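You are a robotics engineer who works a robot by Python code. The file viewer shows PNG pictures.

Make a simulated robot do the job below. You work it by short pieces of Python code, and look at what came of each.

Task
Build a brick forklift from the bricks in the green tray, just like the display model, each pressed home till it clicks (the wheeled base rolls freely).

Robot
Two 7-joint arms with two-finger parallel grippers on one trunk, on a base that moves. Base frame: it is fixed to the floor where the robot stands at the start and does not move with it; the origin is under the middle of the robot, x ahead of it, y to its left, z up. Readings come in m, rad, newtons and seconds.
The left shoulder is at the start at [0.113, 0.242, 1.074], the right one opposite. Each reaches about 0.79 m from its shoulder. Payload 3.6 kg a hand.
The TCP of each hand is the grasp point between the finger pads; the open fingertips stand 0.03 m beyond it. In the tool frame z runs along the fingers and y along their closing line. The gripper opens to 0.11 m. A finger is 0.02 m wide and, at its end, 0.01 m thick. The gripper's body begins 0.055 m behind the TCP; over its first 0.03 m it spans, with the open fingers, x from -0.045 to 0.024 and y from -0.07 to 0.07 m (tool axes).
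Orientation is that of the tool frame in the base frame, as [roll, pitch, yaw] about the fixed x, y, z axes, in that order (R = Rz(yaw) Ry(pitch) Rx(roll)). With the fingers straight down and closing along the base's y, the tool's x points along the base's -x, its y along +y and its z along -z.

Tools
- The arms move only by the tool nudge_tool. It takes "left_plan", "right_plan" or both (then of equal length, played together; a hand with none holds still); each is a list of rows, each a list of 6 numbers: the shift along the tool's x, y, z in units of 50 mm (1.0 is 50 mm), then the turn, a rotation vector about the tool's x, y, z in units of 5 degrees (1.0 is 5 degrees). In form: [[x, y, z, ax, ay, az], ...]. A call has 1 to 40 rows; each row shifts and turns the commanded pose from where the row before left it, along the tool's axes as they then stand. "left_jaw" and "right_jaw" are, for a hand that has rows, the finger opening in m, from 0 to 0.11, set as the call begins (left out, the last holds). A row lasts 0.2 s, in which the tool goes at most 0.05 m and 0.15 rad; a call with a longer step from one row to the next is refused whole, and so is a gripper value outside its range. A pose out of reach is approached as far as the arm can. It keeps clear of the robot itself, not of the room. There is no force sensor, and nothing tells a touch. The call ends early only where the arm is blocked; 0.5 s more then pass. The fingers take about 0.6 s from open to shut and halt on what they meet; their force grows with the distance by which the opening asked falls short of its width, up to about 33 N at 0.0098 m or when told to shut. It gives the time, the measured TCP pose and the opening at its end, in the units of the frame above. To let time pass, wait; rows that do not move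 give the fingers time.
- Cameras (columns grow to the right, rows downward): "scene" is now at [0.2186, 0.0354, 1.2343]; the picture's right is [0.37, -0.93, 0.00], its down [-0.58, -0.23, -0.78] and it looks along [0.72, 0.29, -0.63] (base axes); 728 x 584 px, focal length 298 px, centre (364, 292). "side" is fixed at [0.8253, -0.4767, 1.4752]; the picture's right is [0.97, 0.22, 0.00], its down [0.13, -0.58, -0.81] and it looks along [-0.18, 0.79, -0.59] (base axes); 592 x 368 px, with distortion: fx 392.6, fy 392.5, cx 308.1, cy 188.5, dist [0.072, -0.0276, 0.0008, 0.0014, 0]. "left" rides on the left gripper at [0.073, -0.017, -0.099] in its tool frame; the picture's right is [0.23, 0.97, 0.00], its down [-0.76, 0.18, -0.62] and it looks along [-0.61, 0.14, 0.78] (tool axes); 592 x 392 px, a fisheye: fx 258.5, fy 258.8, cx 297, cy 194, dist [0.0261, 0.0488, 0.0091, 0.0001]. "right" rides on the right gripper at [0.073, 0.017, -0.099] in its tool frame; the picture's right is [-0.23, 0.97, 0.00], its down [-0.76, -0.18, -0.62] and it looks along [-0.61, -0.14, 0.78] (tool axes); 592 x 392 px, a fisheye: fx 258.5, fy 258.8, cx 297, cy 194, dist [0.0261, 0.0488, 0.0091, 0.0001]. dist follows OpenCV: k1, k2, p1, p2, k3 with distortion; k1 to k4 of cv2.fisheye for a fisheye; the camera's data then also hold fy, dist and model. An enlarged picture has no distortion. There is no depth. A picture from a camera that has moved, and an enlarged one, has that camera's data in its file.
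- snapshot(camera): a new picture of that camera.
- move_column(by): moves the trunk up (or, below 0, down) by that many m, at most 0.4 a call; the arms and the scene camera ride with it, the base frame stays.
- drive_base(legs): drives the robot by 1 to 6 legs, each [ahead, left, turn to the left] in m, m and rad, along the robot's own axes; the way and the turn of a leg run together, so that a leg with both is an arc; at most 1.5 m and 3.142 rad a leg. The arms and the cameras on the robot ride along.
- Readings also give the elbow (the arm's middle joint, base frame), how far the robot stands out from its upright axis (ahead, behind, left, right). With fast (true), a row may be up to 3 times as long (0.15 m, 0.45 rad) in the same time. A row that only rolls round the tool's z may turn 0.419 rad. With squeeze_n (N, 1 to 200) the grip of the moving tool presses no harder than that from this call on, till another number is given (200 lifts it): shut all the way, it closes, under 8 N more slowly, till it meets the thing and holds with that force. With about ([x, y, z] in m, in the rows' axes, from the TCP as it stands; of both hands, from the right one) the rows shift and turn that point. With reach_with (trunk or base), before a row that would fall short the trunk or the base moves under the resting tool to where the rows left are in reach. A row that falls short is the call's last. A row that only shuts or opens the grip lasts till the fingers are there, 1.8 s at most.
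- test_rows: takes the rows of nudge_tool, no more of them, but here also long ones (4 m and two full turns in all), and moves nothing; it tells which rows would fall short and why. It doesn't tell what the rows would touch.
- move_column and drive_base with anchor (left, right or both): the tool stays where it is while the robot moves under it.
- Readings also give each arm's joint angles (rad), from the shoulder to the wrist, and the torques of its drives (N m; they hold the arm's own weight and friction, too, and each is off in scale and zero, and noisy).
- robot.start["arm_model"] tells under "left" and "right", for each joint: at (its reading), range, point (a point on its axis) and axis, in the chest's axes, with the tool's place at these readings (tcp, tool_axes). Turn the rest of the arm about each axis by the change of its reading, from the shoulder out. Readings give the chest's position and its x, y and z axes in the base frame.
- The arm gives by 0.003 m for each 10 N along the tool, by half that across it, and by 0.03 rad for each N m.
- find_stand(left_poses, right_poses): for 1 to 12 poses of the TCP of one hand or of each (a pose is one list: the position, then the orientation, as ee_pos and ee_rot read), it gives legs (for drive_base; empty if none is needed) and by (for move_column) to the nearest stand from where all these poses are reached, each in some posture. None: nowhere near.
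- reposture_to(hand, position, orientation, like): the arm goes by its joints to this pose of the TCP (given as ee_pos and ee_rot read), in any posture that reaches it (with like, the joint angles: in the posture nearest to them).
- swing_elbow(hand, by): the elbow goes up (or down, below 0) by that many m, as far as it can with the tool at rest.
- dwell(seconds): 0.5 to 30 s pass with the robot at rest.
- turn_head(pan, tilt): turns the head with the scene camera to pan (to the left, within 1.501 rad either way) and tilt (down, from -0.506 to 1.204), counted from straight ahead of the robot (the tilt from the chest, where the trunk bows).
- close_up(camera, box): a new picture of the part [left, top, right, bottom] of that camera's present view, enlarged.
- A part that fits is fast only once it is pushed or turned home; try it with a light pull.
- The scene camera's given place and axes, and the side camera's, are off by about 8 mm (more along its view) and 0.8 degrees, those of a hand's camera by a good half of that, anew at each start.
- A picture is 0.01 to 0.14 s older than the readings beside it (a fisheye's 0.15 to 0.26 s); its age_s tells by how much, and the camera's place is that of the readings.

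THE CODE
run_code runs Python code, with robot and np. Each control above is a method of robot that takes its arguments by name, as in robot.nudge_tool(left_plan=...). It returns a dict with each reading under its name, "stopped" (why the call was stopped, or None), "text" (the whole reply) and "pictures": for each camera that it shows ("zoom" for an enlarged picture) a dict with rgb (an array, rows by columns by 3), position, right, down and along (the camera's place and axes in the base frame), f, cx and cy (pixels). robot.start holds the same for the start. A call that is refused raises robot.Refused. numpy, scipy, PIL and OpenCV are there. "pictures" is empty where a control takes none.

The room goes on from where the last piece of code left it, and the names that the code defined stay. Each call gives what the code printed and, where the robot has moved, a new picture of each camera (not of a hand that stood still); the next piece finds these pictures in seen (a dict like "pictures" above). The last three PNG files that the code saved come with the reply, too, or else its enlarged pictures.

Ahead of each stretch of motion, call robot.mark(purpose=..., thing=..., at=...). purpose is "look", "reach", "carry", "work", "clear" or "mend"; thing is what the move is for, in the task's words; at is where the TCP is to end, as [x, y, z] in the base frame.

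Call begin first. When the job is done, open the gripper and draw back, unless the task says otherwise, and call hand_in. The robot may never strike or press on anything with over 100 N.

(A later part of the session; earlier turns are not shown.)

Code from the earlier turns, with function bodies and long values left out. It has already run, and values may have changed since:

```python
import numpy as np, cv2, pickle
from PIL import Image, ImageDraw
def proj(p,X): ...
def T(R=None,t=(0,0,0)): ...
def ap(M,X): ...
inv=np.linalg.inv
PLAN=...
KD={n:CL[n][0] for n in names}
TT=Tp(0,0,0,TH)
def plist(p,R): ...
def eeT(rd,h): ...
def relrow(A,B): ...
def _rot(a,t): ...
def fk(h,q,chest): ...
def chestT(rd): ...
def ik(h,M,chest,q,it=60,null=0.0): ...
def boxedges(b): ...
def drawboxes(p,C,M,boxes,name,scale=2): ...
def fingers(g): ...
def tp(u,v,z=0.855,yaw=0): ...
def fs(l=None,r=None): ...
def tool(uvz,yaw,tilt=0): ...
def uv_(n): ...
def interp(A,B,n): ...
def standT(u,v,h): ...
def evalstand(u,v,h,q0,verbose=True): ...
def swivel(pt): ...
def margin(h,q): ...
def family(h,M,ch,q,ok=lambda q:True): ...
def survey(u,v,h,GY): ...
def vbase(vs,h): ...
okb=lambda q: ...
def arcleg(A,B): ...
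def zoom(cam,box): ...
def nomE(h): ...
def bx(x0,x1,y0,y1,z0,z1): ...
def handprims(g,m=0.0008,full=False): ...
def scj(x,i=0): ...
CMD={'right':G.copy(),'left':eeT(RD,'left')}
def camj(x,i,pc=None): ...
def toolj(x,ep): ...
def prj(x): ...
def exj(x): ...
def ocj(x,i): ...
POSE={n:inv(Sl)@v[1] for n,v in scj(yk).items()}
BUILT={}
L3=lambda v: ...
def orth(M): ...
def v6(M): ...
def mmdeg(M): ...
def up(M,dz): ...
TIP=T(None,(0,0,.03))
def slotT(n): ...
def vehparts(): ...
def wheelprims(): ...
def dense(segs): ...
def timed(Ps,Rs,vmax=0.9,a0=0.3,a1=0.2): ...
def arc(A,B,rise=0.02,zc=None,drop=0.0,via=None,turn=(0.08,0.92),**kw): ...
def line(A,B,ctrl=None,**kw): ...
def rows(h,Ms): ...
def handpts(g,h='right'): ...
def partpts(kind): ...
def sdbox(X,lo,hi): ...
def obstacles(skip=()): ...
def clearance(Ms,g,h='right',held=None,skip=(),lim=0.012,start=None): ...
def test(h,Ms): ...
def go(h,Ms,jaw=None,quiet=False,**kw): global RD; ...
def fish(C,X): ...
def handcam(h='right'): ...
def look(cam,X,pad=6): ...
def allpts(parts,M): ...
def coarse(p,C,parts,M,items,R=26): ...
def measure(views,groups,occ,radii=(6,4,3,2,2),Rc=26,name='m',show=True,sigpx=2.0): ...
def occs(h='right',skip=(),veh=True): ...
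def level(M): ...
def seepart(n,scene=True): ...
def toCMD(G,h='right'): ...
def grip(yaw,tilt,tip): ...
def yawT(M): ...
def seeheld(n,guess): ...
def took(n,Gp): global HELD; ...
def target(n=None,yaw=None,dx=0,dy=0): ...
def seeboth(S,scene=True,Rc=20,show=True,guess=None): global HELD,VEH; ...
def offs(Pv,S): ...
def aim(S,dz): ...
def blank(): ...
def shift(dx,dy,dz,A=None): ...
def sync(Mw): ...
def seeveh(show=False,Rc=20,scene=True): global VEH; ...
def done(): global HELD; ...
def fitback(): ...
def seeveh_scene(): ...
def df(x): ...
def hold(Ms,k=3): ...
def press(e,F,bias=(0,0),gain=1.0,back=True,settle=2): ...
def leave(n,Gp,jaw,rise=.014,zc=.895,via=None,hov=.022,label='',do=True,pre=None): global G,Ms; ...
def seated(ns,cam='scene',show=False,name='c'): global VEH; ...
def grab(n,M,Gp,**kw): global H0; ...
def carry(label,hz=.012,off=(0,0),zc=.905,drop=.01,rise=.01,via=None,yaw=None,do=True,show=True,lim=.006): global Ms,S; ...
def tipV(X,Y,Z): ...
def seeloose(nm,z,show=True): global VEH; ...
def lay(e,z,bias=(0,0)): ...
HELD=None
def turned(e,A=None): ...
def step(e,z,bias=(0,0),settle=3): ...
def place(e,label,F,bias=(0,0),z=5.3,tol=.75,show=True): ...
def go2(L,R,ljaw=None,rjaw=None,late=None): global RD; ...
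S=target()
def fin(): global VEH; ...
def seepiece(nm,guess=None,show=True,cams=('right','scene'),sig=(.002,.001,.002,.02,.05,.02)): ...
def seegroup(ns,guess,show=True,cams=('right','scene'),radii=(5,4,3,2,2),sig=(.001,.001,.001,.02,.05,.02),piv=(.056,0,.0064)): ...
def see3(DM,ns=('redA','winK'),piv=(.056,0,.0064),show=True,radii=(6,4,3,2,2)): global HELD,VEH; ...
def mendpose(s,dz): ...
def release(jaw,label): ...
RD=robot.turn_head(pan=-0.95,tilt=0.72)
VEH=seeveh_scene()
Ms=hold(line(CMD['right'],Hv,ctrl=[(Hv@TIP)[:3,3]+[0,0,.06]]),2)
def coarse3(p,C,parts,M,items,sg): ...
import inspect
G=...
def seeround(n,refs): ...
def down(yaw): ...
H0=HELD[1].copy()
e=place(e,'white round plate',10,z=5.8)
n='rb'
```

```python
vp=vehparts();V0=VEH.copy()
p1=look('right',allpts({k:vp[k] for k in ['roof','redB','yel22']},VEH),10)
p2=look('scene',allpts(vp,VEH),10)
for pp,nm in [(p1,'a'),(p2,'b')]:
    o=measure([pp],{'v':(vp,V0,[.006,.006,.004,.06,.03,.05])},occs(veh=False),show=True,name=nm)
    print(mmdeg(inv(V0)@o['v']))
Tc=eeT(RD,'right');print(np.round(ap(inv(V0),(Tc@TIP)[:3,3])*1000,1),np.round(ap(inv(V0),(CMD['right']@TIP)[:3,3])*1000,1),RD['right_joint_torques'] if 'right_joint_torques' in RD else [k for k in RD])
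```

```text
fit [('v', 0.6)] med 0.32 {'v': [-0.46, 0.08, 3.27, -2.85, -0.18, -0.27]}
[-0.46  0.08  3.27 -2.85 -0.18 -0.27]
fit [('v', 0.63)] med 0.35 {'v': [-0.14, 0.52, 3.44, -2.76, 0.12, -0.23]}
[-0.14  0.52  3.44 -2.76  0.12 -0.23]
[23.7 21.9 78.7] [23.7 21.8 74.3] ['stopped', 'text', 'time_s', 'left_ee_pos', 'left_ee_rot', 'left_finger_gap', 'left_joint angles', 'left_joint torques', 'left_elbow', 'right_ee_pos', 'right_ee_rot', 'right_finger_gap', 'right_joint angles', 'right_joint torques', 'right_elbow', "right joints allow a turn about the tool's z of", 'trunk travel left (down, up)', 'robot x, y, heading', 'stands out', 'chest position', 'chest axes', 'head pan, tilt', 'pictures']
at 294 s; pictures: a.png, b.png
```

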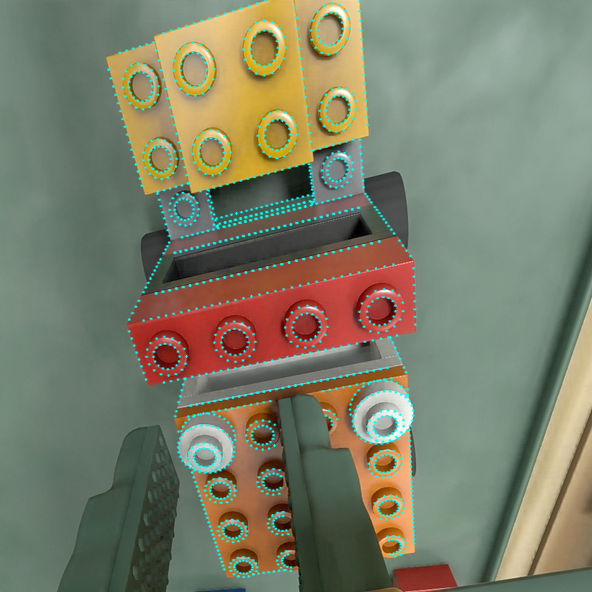

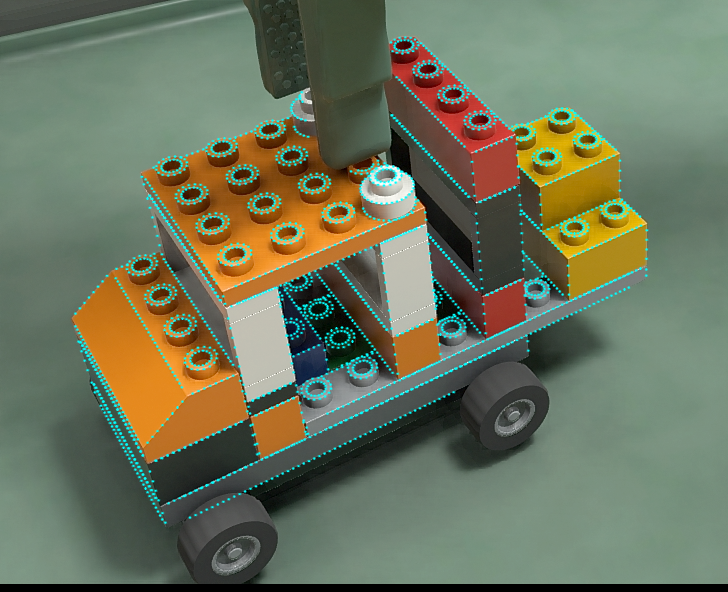

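```python
rowsM=[shift(0,-1.2,.2),shift(0,-2.6,.6),shift(0,-3.8,1.5),shift(0,-4.2,4),shift(0,-4.2,10),shift(0,-4.2,20)]
robot.mark(purpose='mend',thing='brick forklift',at=L3(rowsM[-1][:3,3]))
go('right',hold(rowsM,1))
p1=look('right',allpts({k:vp[k] for k in ['roof','redB','yel22']},VEH),10)
p2=look('scene',allpts(vp,VEH),10)
for pp,nm in [(p1,'a'),(p2,'b')]:
    o=measure([pp],{'v':(vp,V0,[.006,.006,.004,.06,.03,.05])},occs(veh=False),show=True,name=nm)
```

```text
7 rows t=295.5 stop=None err=[ 2.3   0.32  2.51 -0.24  0.27 -0.24] gap=0.0301 q=[ 2.08  1.2  -1.52  2.07  2.58 -2.22  0.5 ] elbow=[0.73 0.05 1.11] tau=[9.58, -2.62, 6.75, -1.12, -0.03, -0.1, 0.06]
fit [('v', 0.85)] med 0.33 {'v': [0.1, 0.07, 0.05, -0.08, -0.14, -0.29]}
fit [('v', 0.8)] med 0.32 {'v': [0.01, -1.18, 1.41, -0.05, 0.11, -0.22]}
at 295 s; pictures: scene, right, side, a.png, b.png
```

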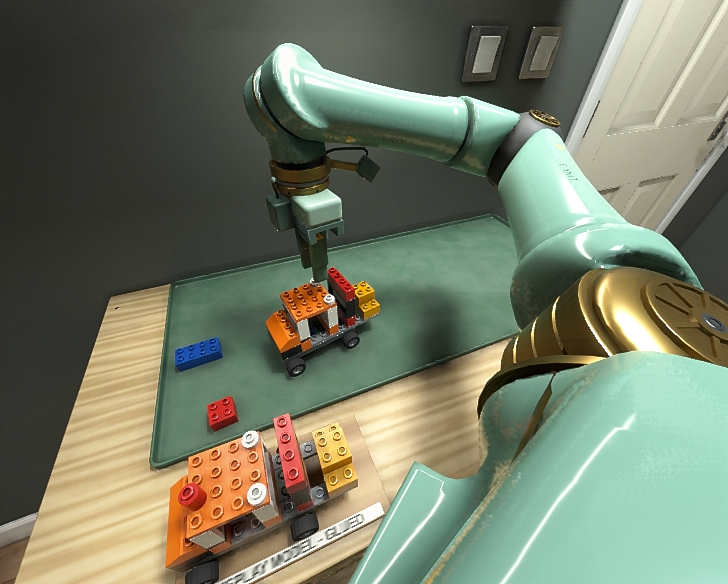

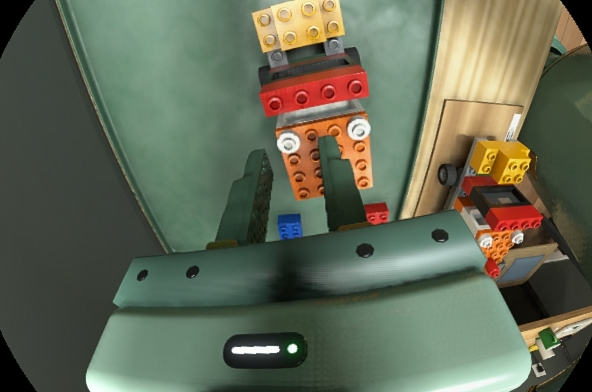

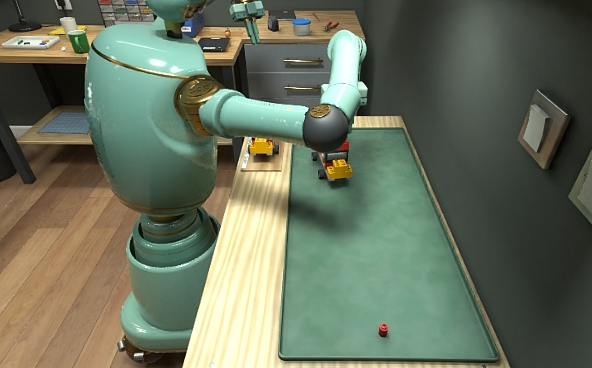

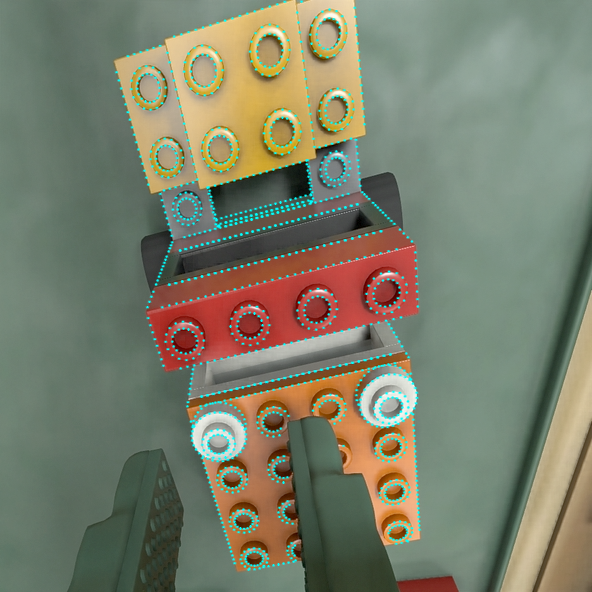

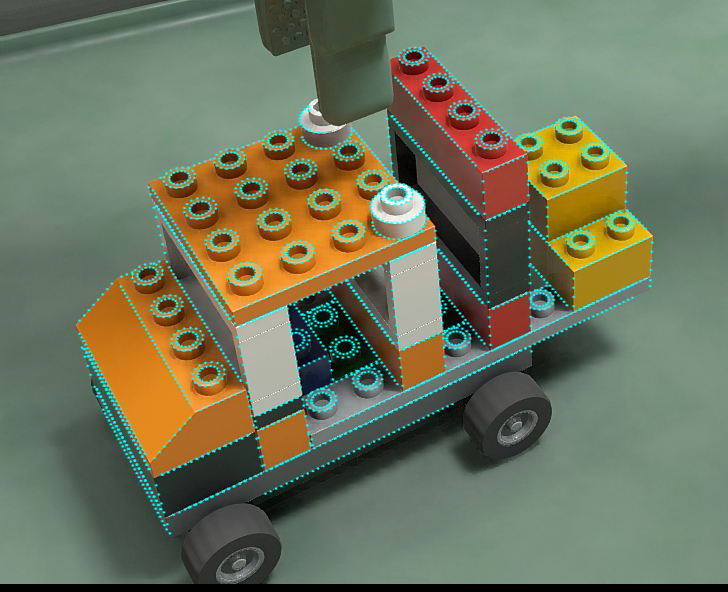

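```python
n='rb';Gp=grip(180,0,[0,0,.009])
M=leave(n,Gp,.030,rise=.012,zc=.972,via=None,hov=.028,label='red round brick',do=False)
print(np.round([list(ap(inv(TT),(m@TIP)[:3,3])) for m in Ms[:5]],3))
cl=clearance(Ms,.030,lim=.025);print({k:(round(float(v[0]),1),v[1]) for k,v in cl.items()})
if all(v[0]>9 for v in cl.values()):
    M=leave(n,Gp,.030,rise=.012,zc=.972,via=None,hov=.028,label='red round brick')
    print(np.round(ap(inv(TT),M[:3,3]),4))
    _=seated(['rpA','rpB','roof'])
    Image.fromarray(_['rgb']).save('b.png')
```

```text
yaw 100.5 20 {} {'rb': (np.float64(7.2), 1)} every row is in reach
[[0.782 0.32  0.957]
 [0.784 0.305 0.967]
 [0.787 0.271 0.97 ]
 [0.791 0.228 0.971]
 [0.795 0.186 0.972]]
{'rb': (19.2, 17), 'rb.s': (17.0, 17), 'v_redB': (23.8, 0), 'v_redB.s': (21.9, 1), 'v_rpA.s': (24.2, 0), 'v_rpB.s': (21.5, 0)}
yaw 100.5 20 {} {'rb': (np.float64(7.2), 1)} every row is in reach
20 rows t=299.7 stop=None err=[ 2.31 -0.31  2.58 -0.23  0.25  0.06] gap=0.0301 q=[ 1.98  1.85 -1.59  0.93  2.13 -2.02 -1.44] elbow=[ 0.57 -0.08  1.06] tau=[0.31, -3.05, 5.57, 1.02, -0.04, -0.07, 0.11]
fit [('p', 0.9)] med 0.63 {'p': [-0.58, -0.84, -0.63, -0.0, 0.03, 0.0]}
moved by [-1.91 -2.44 -3.22  0.    0.   -0.06]
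[ 0.8314 -0.211   0.8232]
fit [('w', 0.82), ('v', 0.74)] med 0.34 {'w': [0.25, -0.23, -0.0, 0.01, -0.01, -0.01], 'v': [-0.02, -0.97, 1.38, 0.05, 0.09, -0.22]}
rpA offset from slot [-0.01 -0.14  0.14  0.06 -0.22 -0.01]
rpB offset from slot [ 0.02 -0.15  0.11  0.05 -0.18 -0.01]
roof offset from slot [ 0.03 -0.11  0.08  0.05 -0.16  0.01]
veh [  0.7591   0.3401   0.8562 -79.1412]
at 300 s; pictures: scene, right, side, m.png, b.png
```

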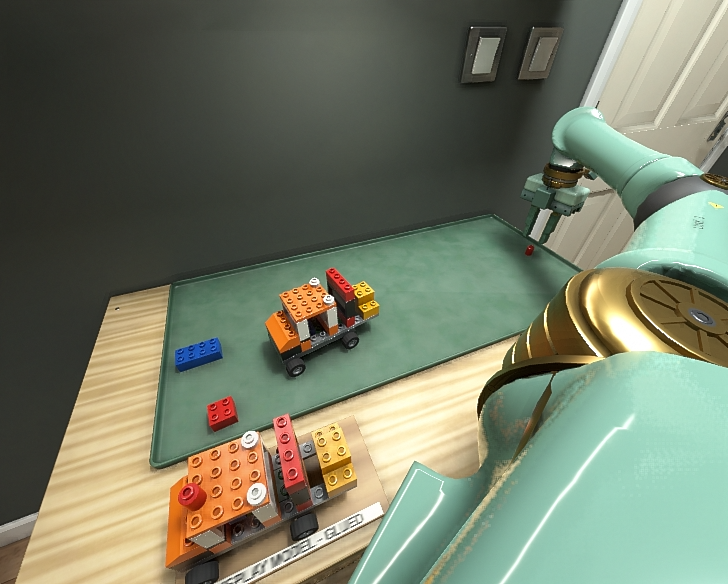

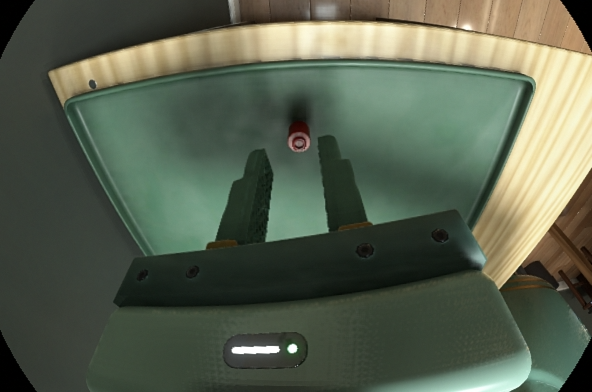

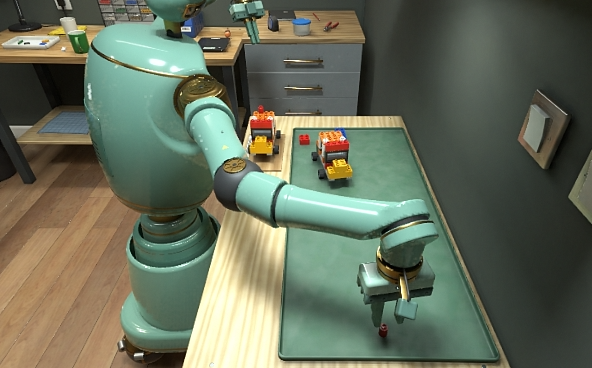

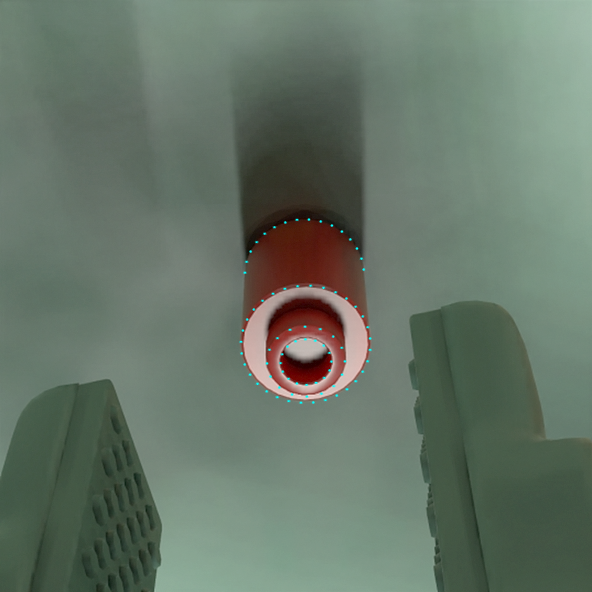

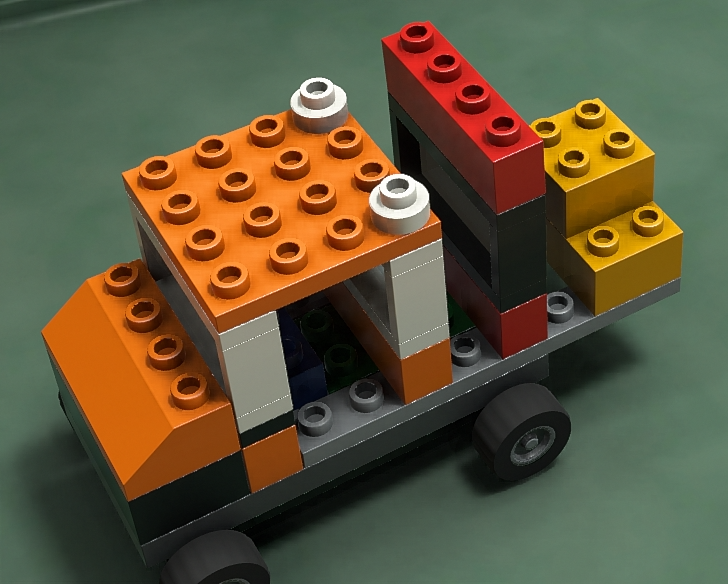

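```python
Gp=grip(180,0,[0,0,.0095])
grab(n,M,Gp,squeeze_n=28);print(np.round(H0,4))
e=carry('red round brick',hz=.009,zc=.985,drop=.01,rise=.02,via=None,do=False)
print(np.round([list(ap(inv(VEH),(m@HELD[1])[:3,3])*1000)+[yawT(m)] for m in Ms],1))
print({k:(round(float(v[0]),1),v[1]) for k,v in clearance(Ms,RD['right_finger_gap'],held=HELD,lim=.025).items()})
```

```text
2 rows t=302.0 stop=None err=[ 3.68 -1.04  3.49 -0.03 -0.08  0.07] gap=0.0145 q=[ 1.99  1.87 -1.71  0.96  2.13 -1.88 -1.51] elbow=[ 0.57 -0.09  1.06] tau=[-0.51, -3.47, 5.84, 0.53, -0.01, -0.07, 0.06]
fit [('h', 0.89)] med 0.53 {'h': [-1.41, 0.09, 0.22, -0.13, 0.21, -0.0]}
in hand off [-1.41  0.09  0.22 -0.13  0.21 -0.  ]
[[ 1.     -0.      0.0037 -0.0014]
 [ 0.     -1.     -0.0023 -0.0001]
 [ 0.0037  0.0023 -1.      0.0393]
 [ 0.      0.      0.      1.    ]]
yaw 100.8 22 {'v_roof.s': (np.float64(4.8), 18)} every row is in reach
NOT MOVED
[[552.1 -34.3 -26.4 100.4]
 [551.7 -34.3  -2.5 100.4]
 [544.9 -34.   35.5 100.4]
 [522.1 -33.   73.7 100.4]
 [484.9 -31.3  98.1 100.5]
 [441.9 -29.3 110.5 100.5]
 [397.5 -27.3 116.3 100.5]
 [352.7 -25.2 118.7 100.6]
 [307.9 -23.2 119.4 100.6]
 [263.1 -21.1 119.5 100.6]
 [218.3 -19.1 119.5 100.7]
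 [173.5 -17.  119.3 100.7]
 [128.7 -15.  118.8 100.7]
 [ 83.9 -12.9 117.4 100.8]
 [ 40.1 -10.9 114.4 100.8]
 [  4.9  -9.3 109.  100.8]
 [-18.7  -8.2  99.3 100.8]
 [-24.   -8.   85.3 100.8]
 [-24.   -8.   79.4 100.8]
 [-24.   -8.   79.4 100.8]
 [-24.   -8.   79.4 100.8]
 [-24.   -8.   79.4 100.8]]
{'v_winB': (15.4, 18), 'v_winB.s': (11.2, 18), 'v_roof': (9.0, 18), 'v_roof.s': (4.8, 18), 'floor': (6.0, 0)}
at 302 s; pictures: scene, right, side, 805_zoom.png
```

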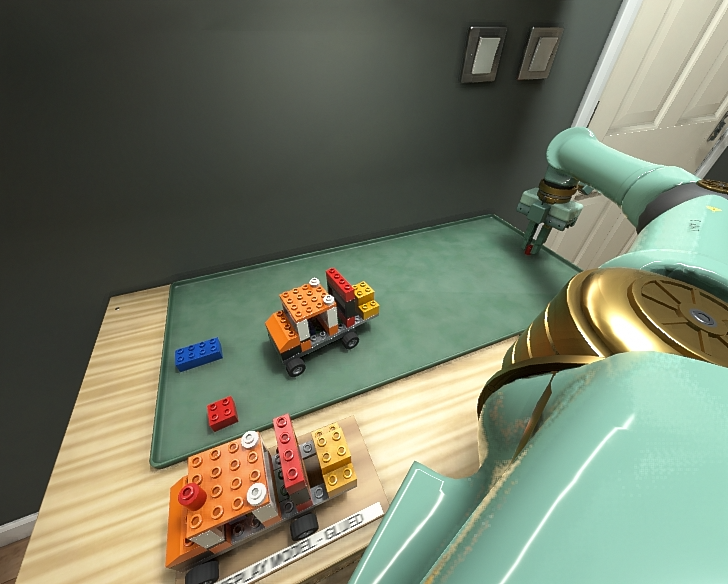

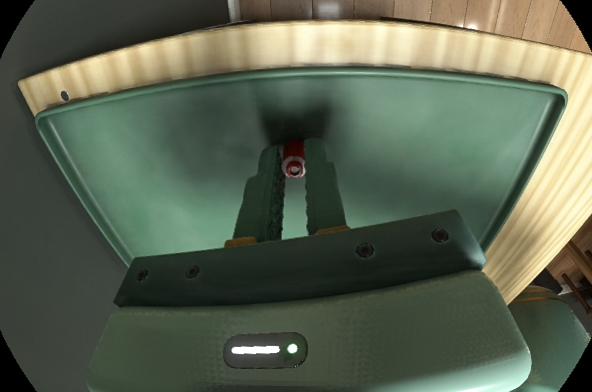

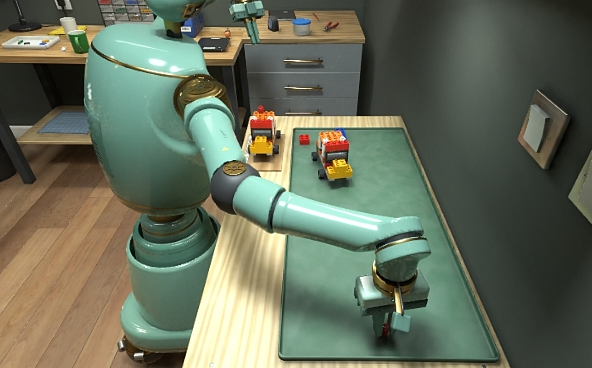

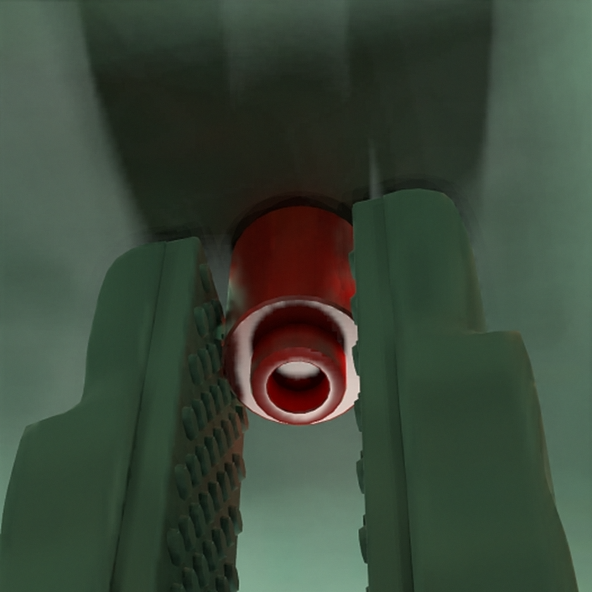

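```python
e=carry('red round brick',hz=.009,zc=.985,drop=.01,rise=.02,via=None)
r=robot.close_up(camera='scene',box=[262,268,322,316]);Image.fromarray(r['pictures']['zoom']['rgb']).save('a.png')
```

```text
yaw 100.8 22 {'v_roof.s': (np.float64(4.8), 18)} every row is in reach
22 rows t=307.2 stop=None err=[ 2.59 -0.43  3.31 -0.06  0.08 -0.06] gap=0.0145 q=[-0.3   2.27  0.67  2.14  2.5  -1.5   0.15] elbow=[0.69 0.09 1.24] tau=[10.27, 5.09, 5.72, -2.71, 0.08, -0.16, 0.07]
fit [('v', 0.92), ('h', 0.82), ('scene', 0.84)] med 0.33 {'v': [0.27, 0.69, -0.16, 0.08, 0.04, -0.03], 'h': [0.21, -0.11, -0.09, -0.02, 0.05, -0.0]}
offset from slot [ 1.33  1.45 12.37 -0.2  -0.02 -0.04]
at 307 s; pictures: scene, right, side, m.png, a.png
```

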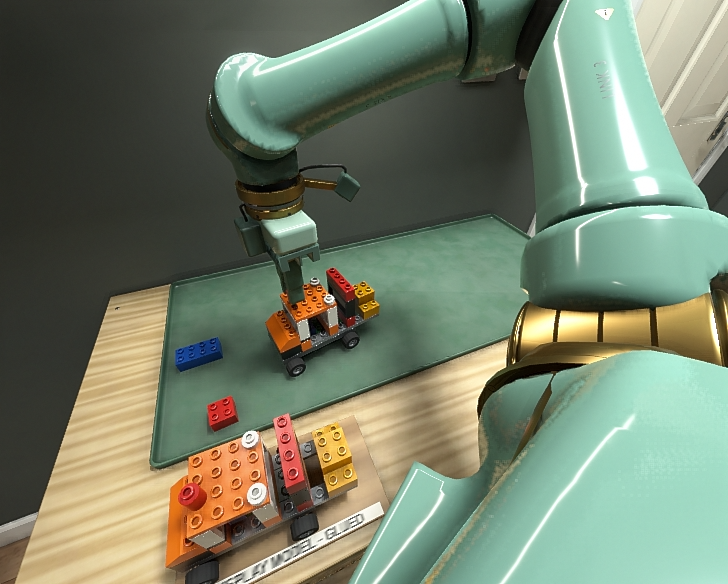

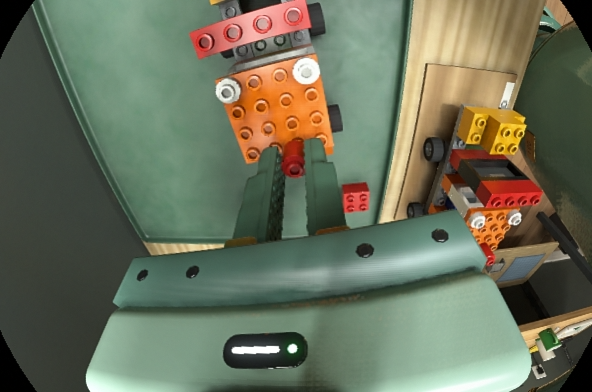

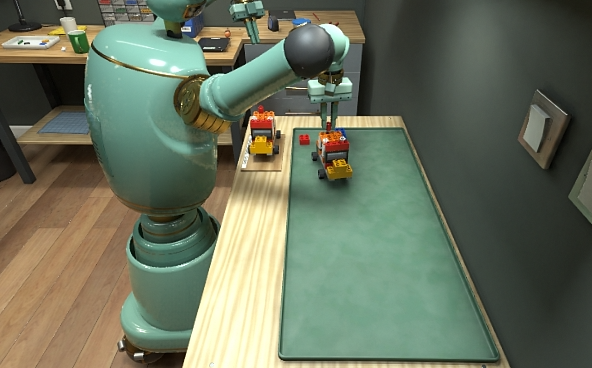

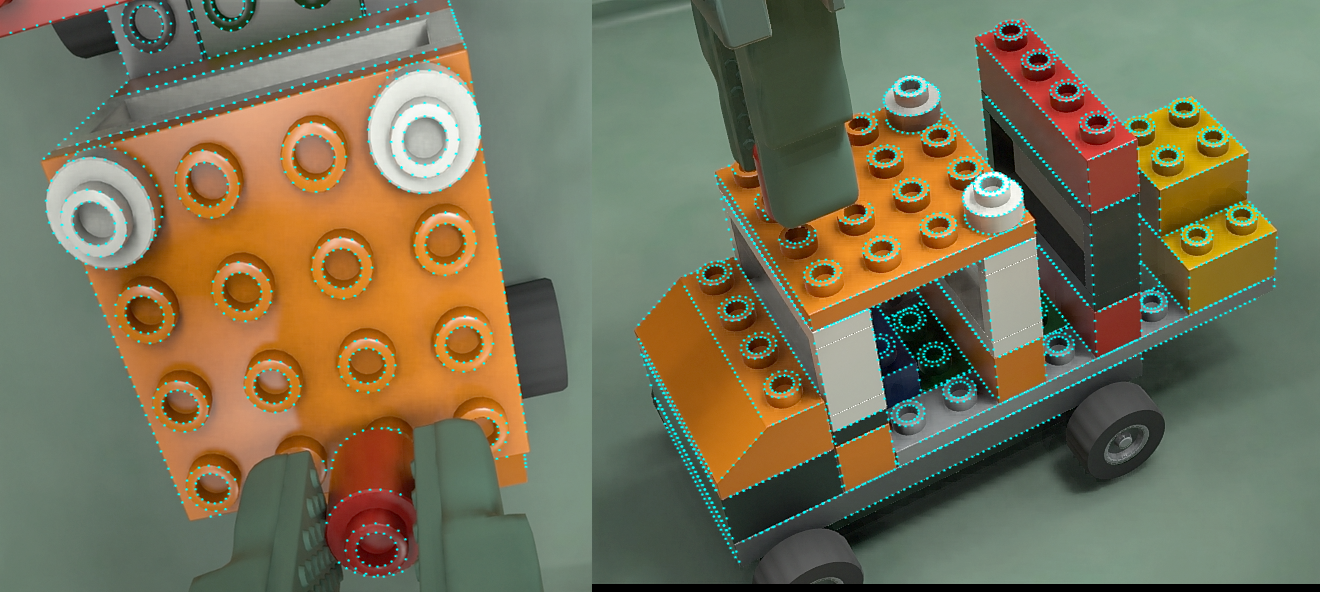

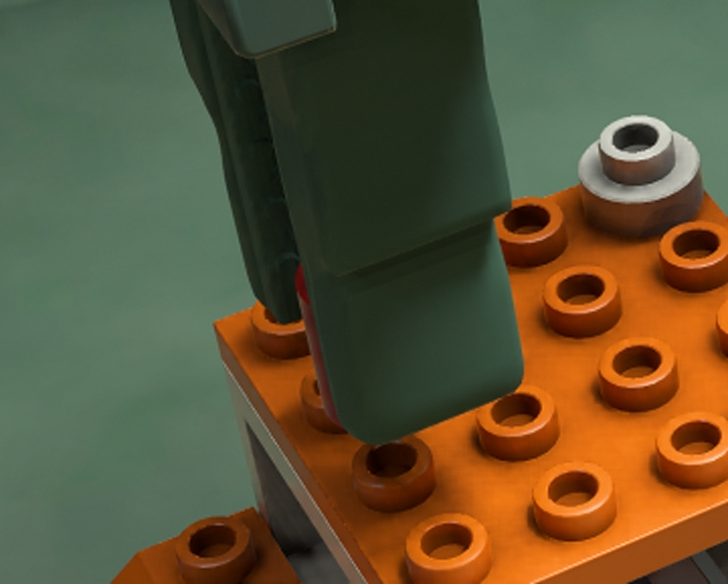

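```python
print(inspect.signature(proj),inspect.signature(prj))
vp=vehparts()
p2=look('scene',allpts({k:vp[k] for k in ['roof']},VEH),8)
o=measure([p2],{'v':(vp,VEH,[.003,.003,.003,.003,.003,.005])},occs(veh=False),show=False)
Pv=o['v']@T(None,np.array(e[:3])/1000)@S
th=np.linspace(0,2*np.pi,90)
pts=np.array([[.0078*np.cos(t),.0078*np.sin(t),z] for z in (0,.0096,.0192) for t in th])
print(p2.keys())
Xc=ap(inv(p2['C']),ap(Pv,pts));uv=np.c_[Xc[:,0]/Xc[:,2]*p2['f']+p2['cx'],Xc[:,1]/Xc[:,2]*p2['f']+p2['cy']]
from PIL import ImageDraw
c0=uv.mean(0).astype(int);im=Image.fromarray(p2['rgb']).crop((c0[0]-110,c0[1]-110,c0[0]+110,c0[1]+110)).resize((880,880),Image.BICUBIC);dr=ImageDraw.Draw(im)
for u_,v_ in (uv-c0+110.5)*4: dr.ellipse([u_-1,v_-1,u_+1,v_+1],fill=(0,255,255))
im.save('a.png');print('px/mm',p2['f']/Xc[:,2].mean()/1000*4)
```

```text
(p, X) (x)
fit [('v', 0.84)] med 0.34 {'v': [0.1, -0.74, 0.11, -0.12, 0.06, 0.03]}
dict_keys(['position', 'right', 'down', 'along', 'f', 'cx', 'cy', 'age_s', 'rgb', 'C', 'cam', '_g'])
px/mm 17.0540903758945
at 307 s; pictures: a.png
```

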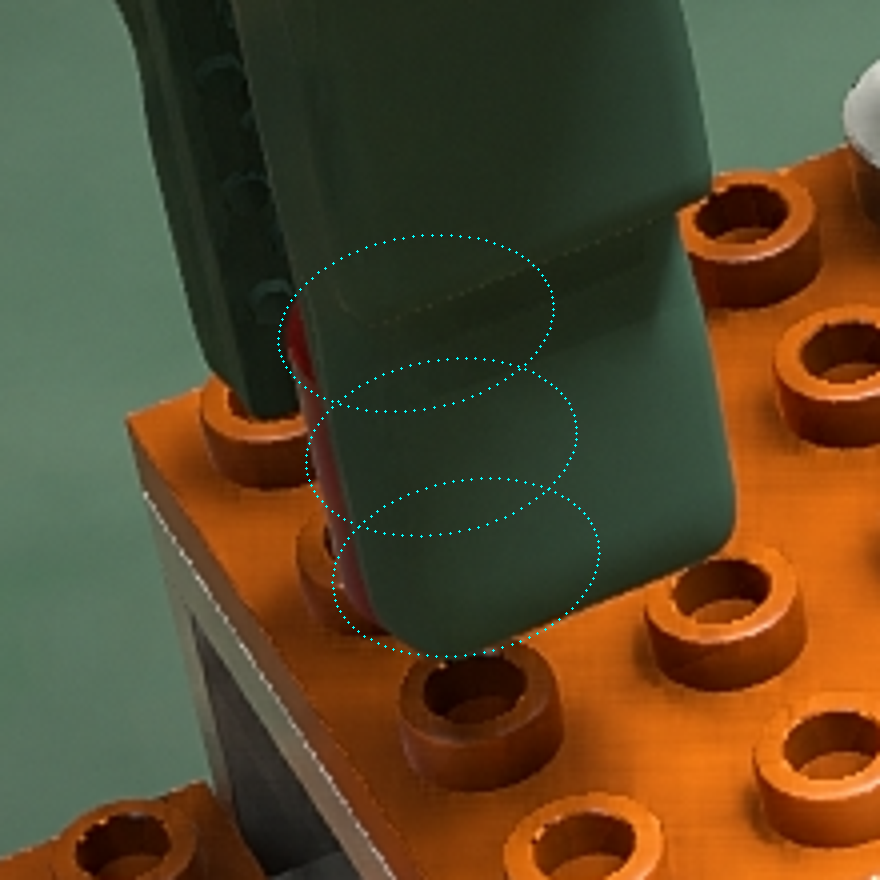

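```python
e=place(e,'red round brick',10,bias=(-.3,0),z=5.8)
```

```text
6 rows t=308.5 stop=None err=[ 2.87  0.85  3.18 -0.06  0.08 -0.06] gap=0.0145 q=[-0.31  2.27  0.67  2.15  2.48 -1.48  0.16] elbow=[0.7  0.09 1.24] tau=[9.95, 4.96, 5.8, -2.87, 0.05, -0.09, 0.07]
fit [('v', 0.92), ('h', 0.83), ('scene', 0.83)] med 0.32 {'v': [-1.61, 0.65, 0.02, -0.0, 0.03, 0.01], 'h': [0.14, -0.08, -0.08, 0.04, 0.04, 0.0]}
offset from slot [ 0.13  0.15  5.63 -0.15 -0.05 -0.05]
10 rows t=310.6 stop=None err=[ 1.67  2.1   3.21  0.09 -0.1  -0.12] gap=0.0145 q=[-0.32  2.27  0.66  2.16  2.45 -1.46  0.16] elbow=[0.7  0.09 1.24] tau=[8.99, 4.56, 5.01, -1.29, 0.34, 0.0, 0.11]
fit [('v', 0.92), ('h', 0.85), ('scene', 0.83)] med 0.33 {'v': [-1.29, -0.39, -0.27, 0.09, -0.01, -0.03], 'h': [0.23, -0.09, -0.04, 0.01, -0.01, -0.0]}
offset from slot [-0.35  0.04 -0.63 -0.04 -0.04 -0.07]
at 311 s; pictures: scene, right, side, m.png
```

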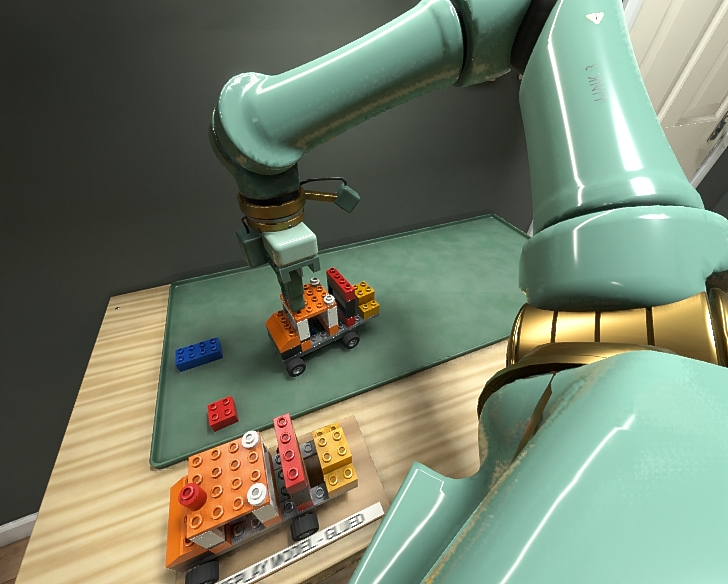

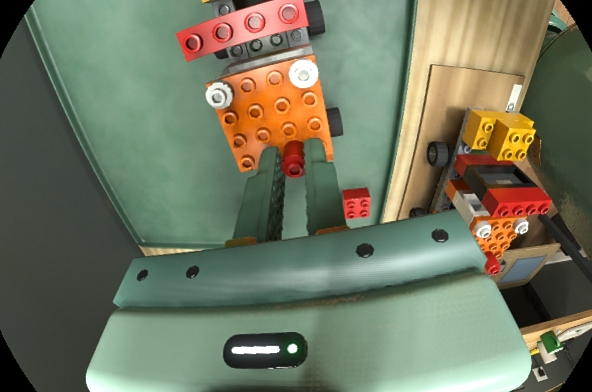

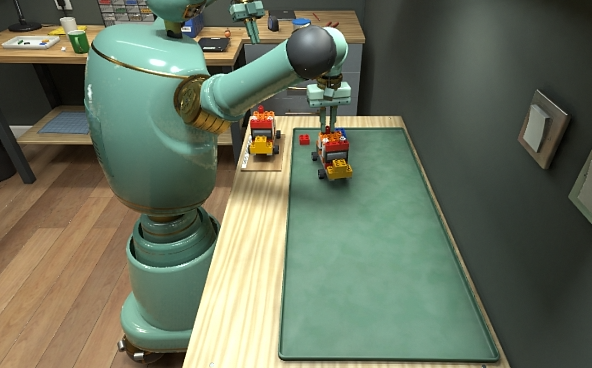

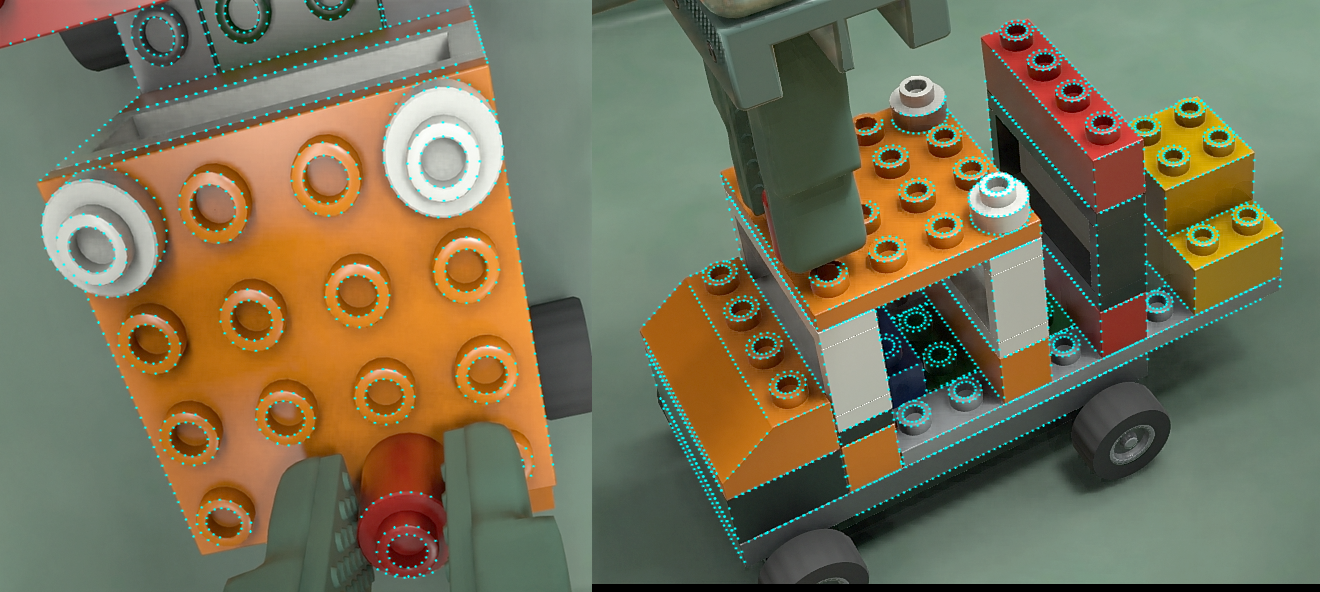

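```python
release(.05,'red round brick');fin()
vp=vehparts();rest={k:v for k,v in vp.items() if k!='rb'}
p1=look('right',allpts({k:vp[k] for k in ['roof','rb']},VEH),6)
p2=look('scene',allpts({k:vp[k] for k in ['roof','rb']},VEH),8)
for pp,nm in [(p1,'a'),(p2,'b')]:
    o=measure([pp],{'v':(rest,VEH,[.004,.004,.004,.03,.03,.03])},occs(veh=False),show=False);Vq=o['v']
    o=measure([pp],{'v':(rest,Vq,[.0005]*3+[.003]*3),'rb':({'rb':(KD['rb'],np.eye(4))},Vq@BUILT['rb'],[.0002,.0002,.003,.005,.005,.002])},occs(veh=False),Rc=0,show=True,name=nm)
    offs(inv(o['v'])@o['rb'],BUILT['rb'])
Rend=tool((.76,.13,1.02),100.8,0)
Ms=hold(arc(CMD['right'],Rend,rise=.035,zc=1.02),1)
print(np.round([list(ap(inv(TT),(m@TIP)[:3,3])) for m in Ms],3));print(clearance(Ms,.05,lim=.02),test('right',Ms))
```

```text
gap 0.0505
fit [('v', 0.88)] med 0.23 {'v': [-1.55, 2.7, 0.75, 0.02, 0.06, -0.16]}
fit [] med 0.24 {'v': [-0.0, 0.0, 0.01, 0.0, 0.0, 0.0], 'rb': [-0.03, -0.0, 0.01, 0.02, 0.04, 0.0]}
offset from slot [-0.03 -0.    0.    0.02  0.03 -0.  ]
fit [('v', 0.8)] med 0.36 {'v': [1.29, 1.49, 1.39, -0.13, 0.11, -0.09]}
fit [] med 0.36 {'v': [0.0, 0.0, -0.0, 0.0, -0.0, -0.0], 'rb': [0.01, -0.0, 0.17, 0.0, -0.0, -0.0]}
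offset from slot [ 0.01 -0.    0.17  0.   -0.    0.  ]
[[0.745 0.362 0.94 ]
 [0.745 0.362 0.962]
 [0.745 0.357 0.997]
 [0.747 0.326 1.024]
 [0.75  0.284 1.03 ]
 [0.753 0.241 1.03 ]
 [0.755 0.201 1.03 ]
 [0.757 0.169 1.029]
 [0.759 0.146 1.027]
 [0.76  0.133 1.024]
 [0.76  0.13  1.02 ]
 [0.76  0.13  1.02 ]]
{'v_winB.s': (np.float64(17.4), 0), 'v_roof': (np.float64(15.2), 0), 'v_roof.s': (np.float64(11.0), 0), 'v_rb': (np.float64(17.2), 0)} every row is in reach
at 311 s; pictures: scene, right, side, a.png, b.png
```

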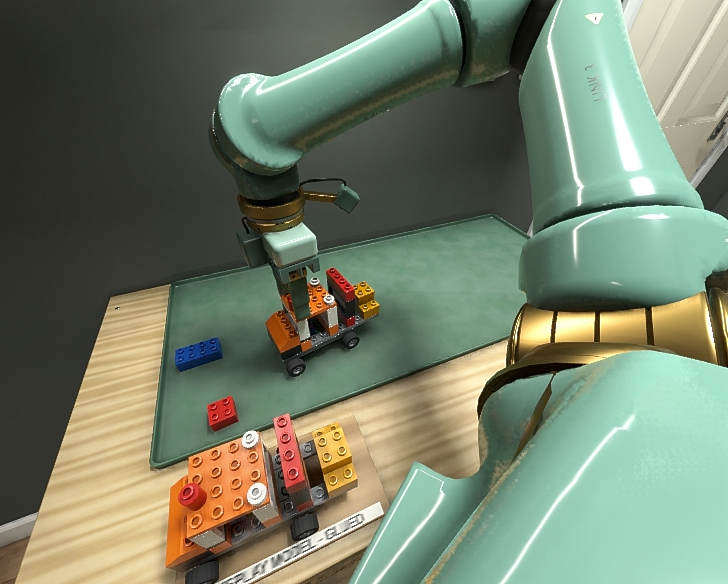

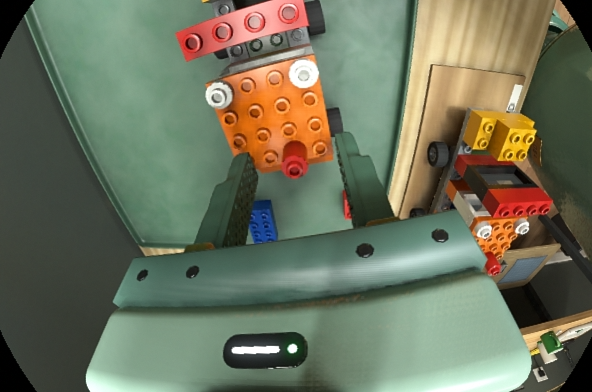

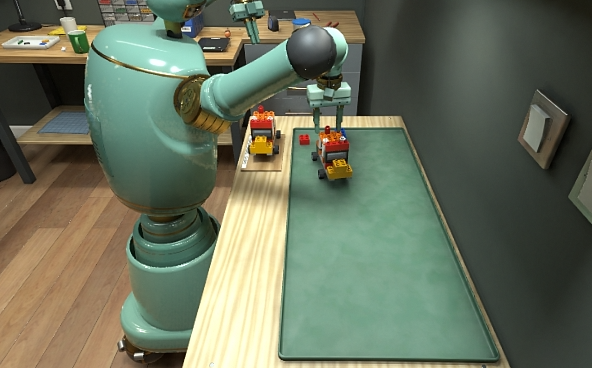

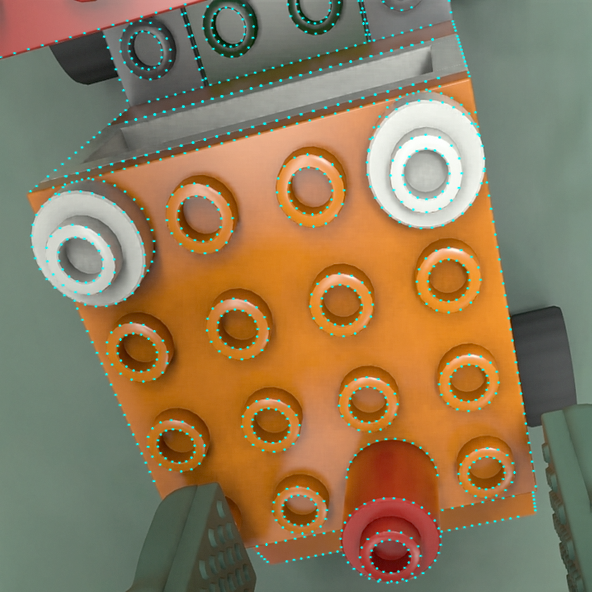

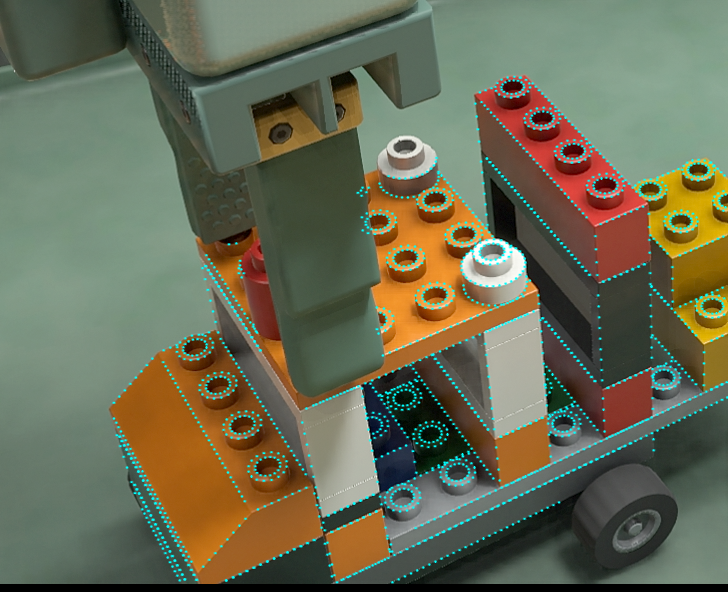

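```python
Rend=tool((.79,.14,1.005),100.8,0)
Ms=hold(arc(CMD['right'],Rend,rise=.035,zc=1.005),1)
cl=clearance(Ms[1:],.05,lim=.02);tx=test('right',Ms);print(cl,tx)
if 'every row' in tx and all(v[0]>10 for v in cl.values()):
    robot.mark(purpose='clear',thing='brick forklift',at=L3(Rend[:3,3]))
    go2([CMD['left']]*len(Ms),Ms,.06,.06)
    print(RD['left_finger_gap'],RD['right_finger_gap'],RD['stopped'])
```

```text
{} every row is in reach
12 rows 313.8 None [array([ 1.9, -0. ,  1. ]), array([ 2.9, -0.9,  2.7])] 0.0595 0.0594 tauL [11.56, -1.14, 6.24, -0.06, 0.11, 0.2, -0.12] elbowL [0.19 0.93 1.1 ]
0.0595 0.0594 None
at 314 s; pictures: scene, right, left, side
```

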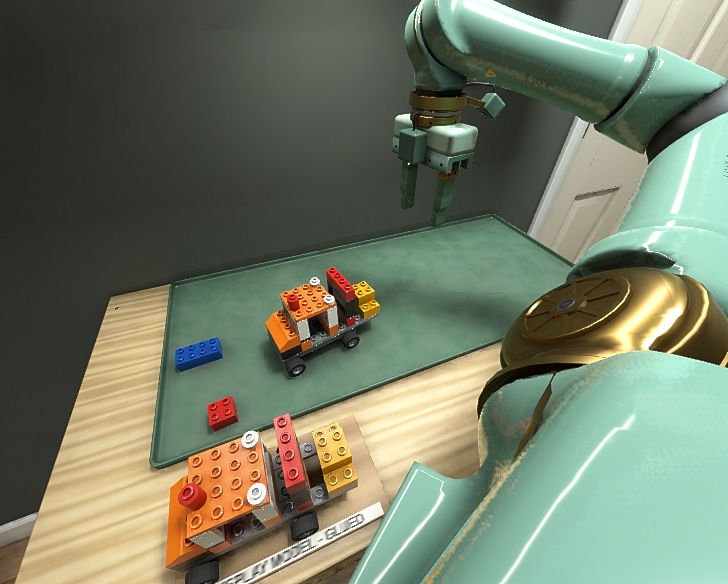

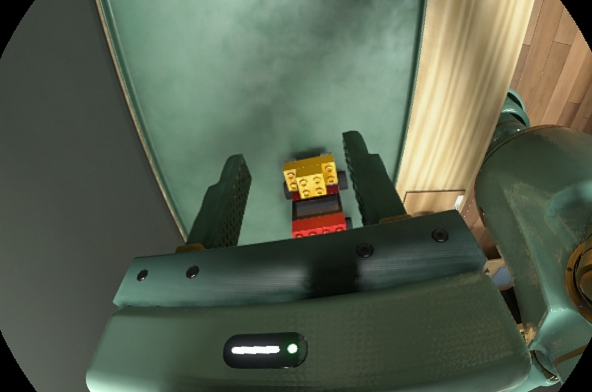

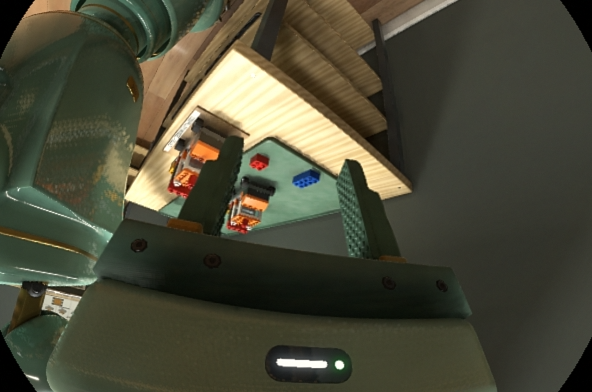

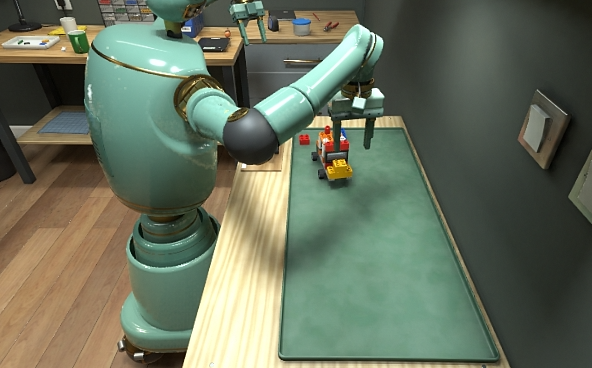

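```python
print(sorted(BUILT),set(PLAN)-set(BUILT),list(POSE))
for grp in [['rb','rpA','rpB','roof','slope'],['winA','winB','redB','yel22','black24'],['winK','yel24','orA','orB','redA'],['blackp','greyB','blue12']]:
    try: pz_=seated(grp)
    except Exception as ex: print(grp,ex)
Image.fromarray(pz_['rgb']).save('a.png')
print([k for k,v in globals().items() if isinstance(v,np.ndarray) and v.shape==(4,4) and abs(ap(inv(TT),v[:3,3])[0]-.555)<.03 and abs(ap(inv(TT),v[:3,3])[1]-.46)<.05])
r=robot.close_up(camera='left',box=[150,100,330,250]);Image.fromarray(r['pictures']['zoom']['rgb'][::-1,::-1]).save('b.png')
```

```text
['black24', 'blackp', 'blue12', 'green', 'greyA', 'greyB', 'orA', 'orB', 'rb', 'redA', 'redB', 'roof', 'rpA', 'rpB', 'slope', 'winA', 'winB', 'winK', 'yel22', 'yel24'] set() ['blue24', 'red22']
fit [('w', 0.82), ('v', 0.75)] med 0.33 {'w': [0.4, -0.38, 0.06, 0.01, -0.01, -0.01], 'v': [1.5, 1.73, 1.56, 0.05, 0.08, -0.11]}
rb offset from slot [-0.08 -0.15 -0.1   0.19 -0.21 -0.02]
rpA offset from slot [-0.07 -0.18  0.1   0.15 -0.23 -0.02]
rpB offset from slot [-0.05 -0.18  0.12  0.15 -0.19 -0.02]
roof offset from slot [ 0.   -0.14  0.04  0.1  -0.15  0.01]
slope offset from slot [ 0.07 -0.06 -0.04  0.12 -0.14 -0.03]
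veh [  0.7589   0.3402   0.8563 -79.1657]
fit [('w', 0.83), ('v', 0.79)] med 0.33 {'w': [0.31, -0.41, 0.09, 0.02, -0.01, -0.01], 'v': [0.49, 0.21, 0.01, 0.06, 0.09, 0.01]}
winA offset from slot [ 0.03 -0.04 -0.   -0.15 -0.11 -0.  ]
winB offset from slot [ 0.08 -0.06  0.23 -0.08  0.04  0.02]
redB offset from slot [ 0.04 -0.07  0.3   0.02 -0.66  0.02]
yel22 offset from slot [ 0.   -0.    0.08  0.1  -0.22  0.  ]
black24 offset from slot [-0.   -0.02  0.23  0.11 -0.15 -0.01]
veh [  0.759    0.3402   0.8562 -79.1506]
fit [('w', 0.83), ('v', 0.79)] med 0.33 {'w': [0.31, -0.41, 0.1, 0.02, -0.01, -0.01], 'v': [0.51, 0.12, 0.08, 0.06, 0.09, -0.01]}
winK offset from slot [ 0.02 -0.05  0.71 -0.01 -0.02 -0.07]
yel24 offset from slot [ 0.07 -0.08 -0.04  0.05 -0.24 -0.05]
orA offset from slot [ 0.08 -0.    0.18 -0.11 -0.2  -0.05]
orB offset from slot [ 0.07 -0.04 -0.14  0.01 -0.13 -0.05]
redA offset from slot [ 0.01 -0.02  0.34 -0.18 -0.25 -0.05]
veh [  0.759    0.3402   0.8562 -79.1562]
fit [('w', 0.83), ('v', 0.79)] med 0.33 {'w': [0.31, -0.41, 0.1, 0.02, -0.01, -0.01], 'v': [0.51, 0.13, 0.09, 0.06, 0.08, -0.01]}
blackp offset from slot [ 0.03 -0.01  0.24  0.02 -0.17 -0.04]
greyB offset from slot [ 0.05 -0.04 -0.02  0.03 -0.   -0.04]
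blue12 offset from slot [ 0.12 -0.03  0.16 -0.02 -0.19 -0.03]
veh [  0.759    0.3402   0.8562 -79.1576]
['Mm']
at 314 s; pictures: a.png, b.png
```

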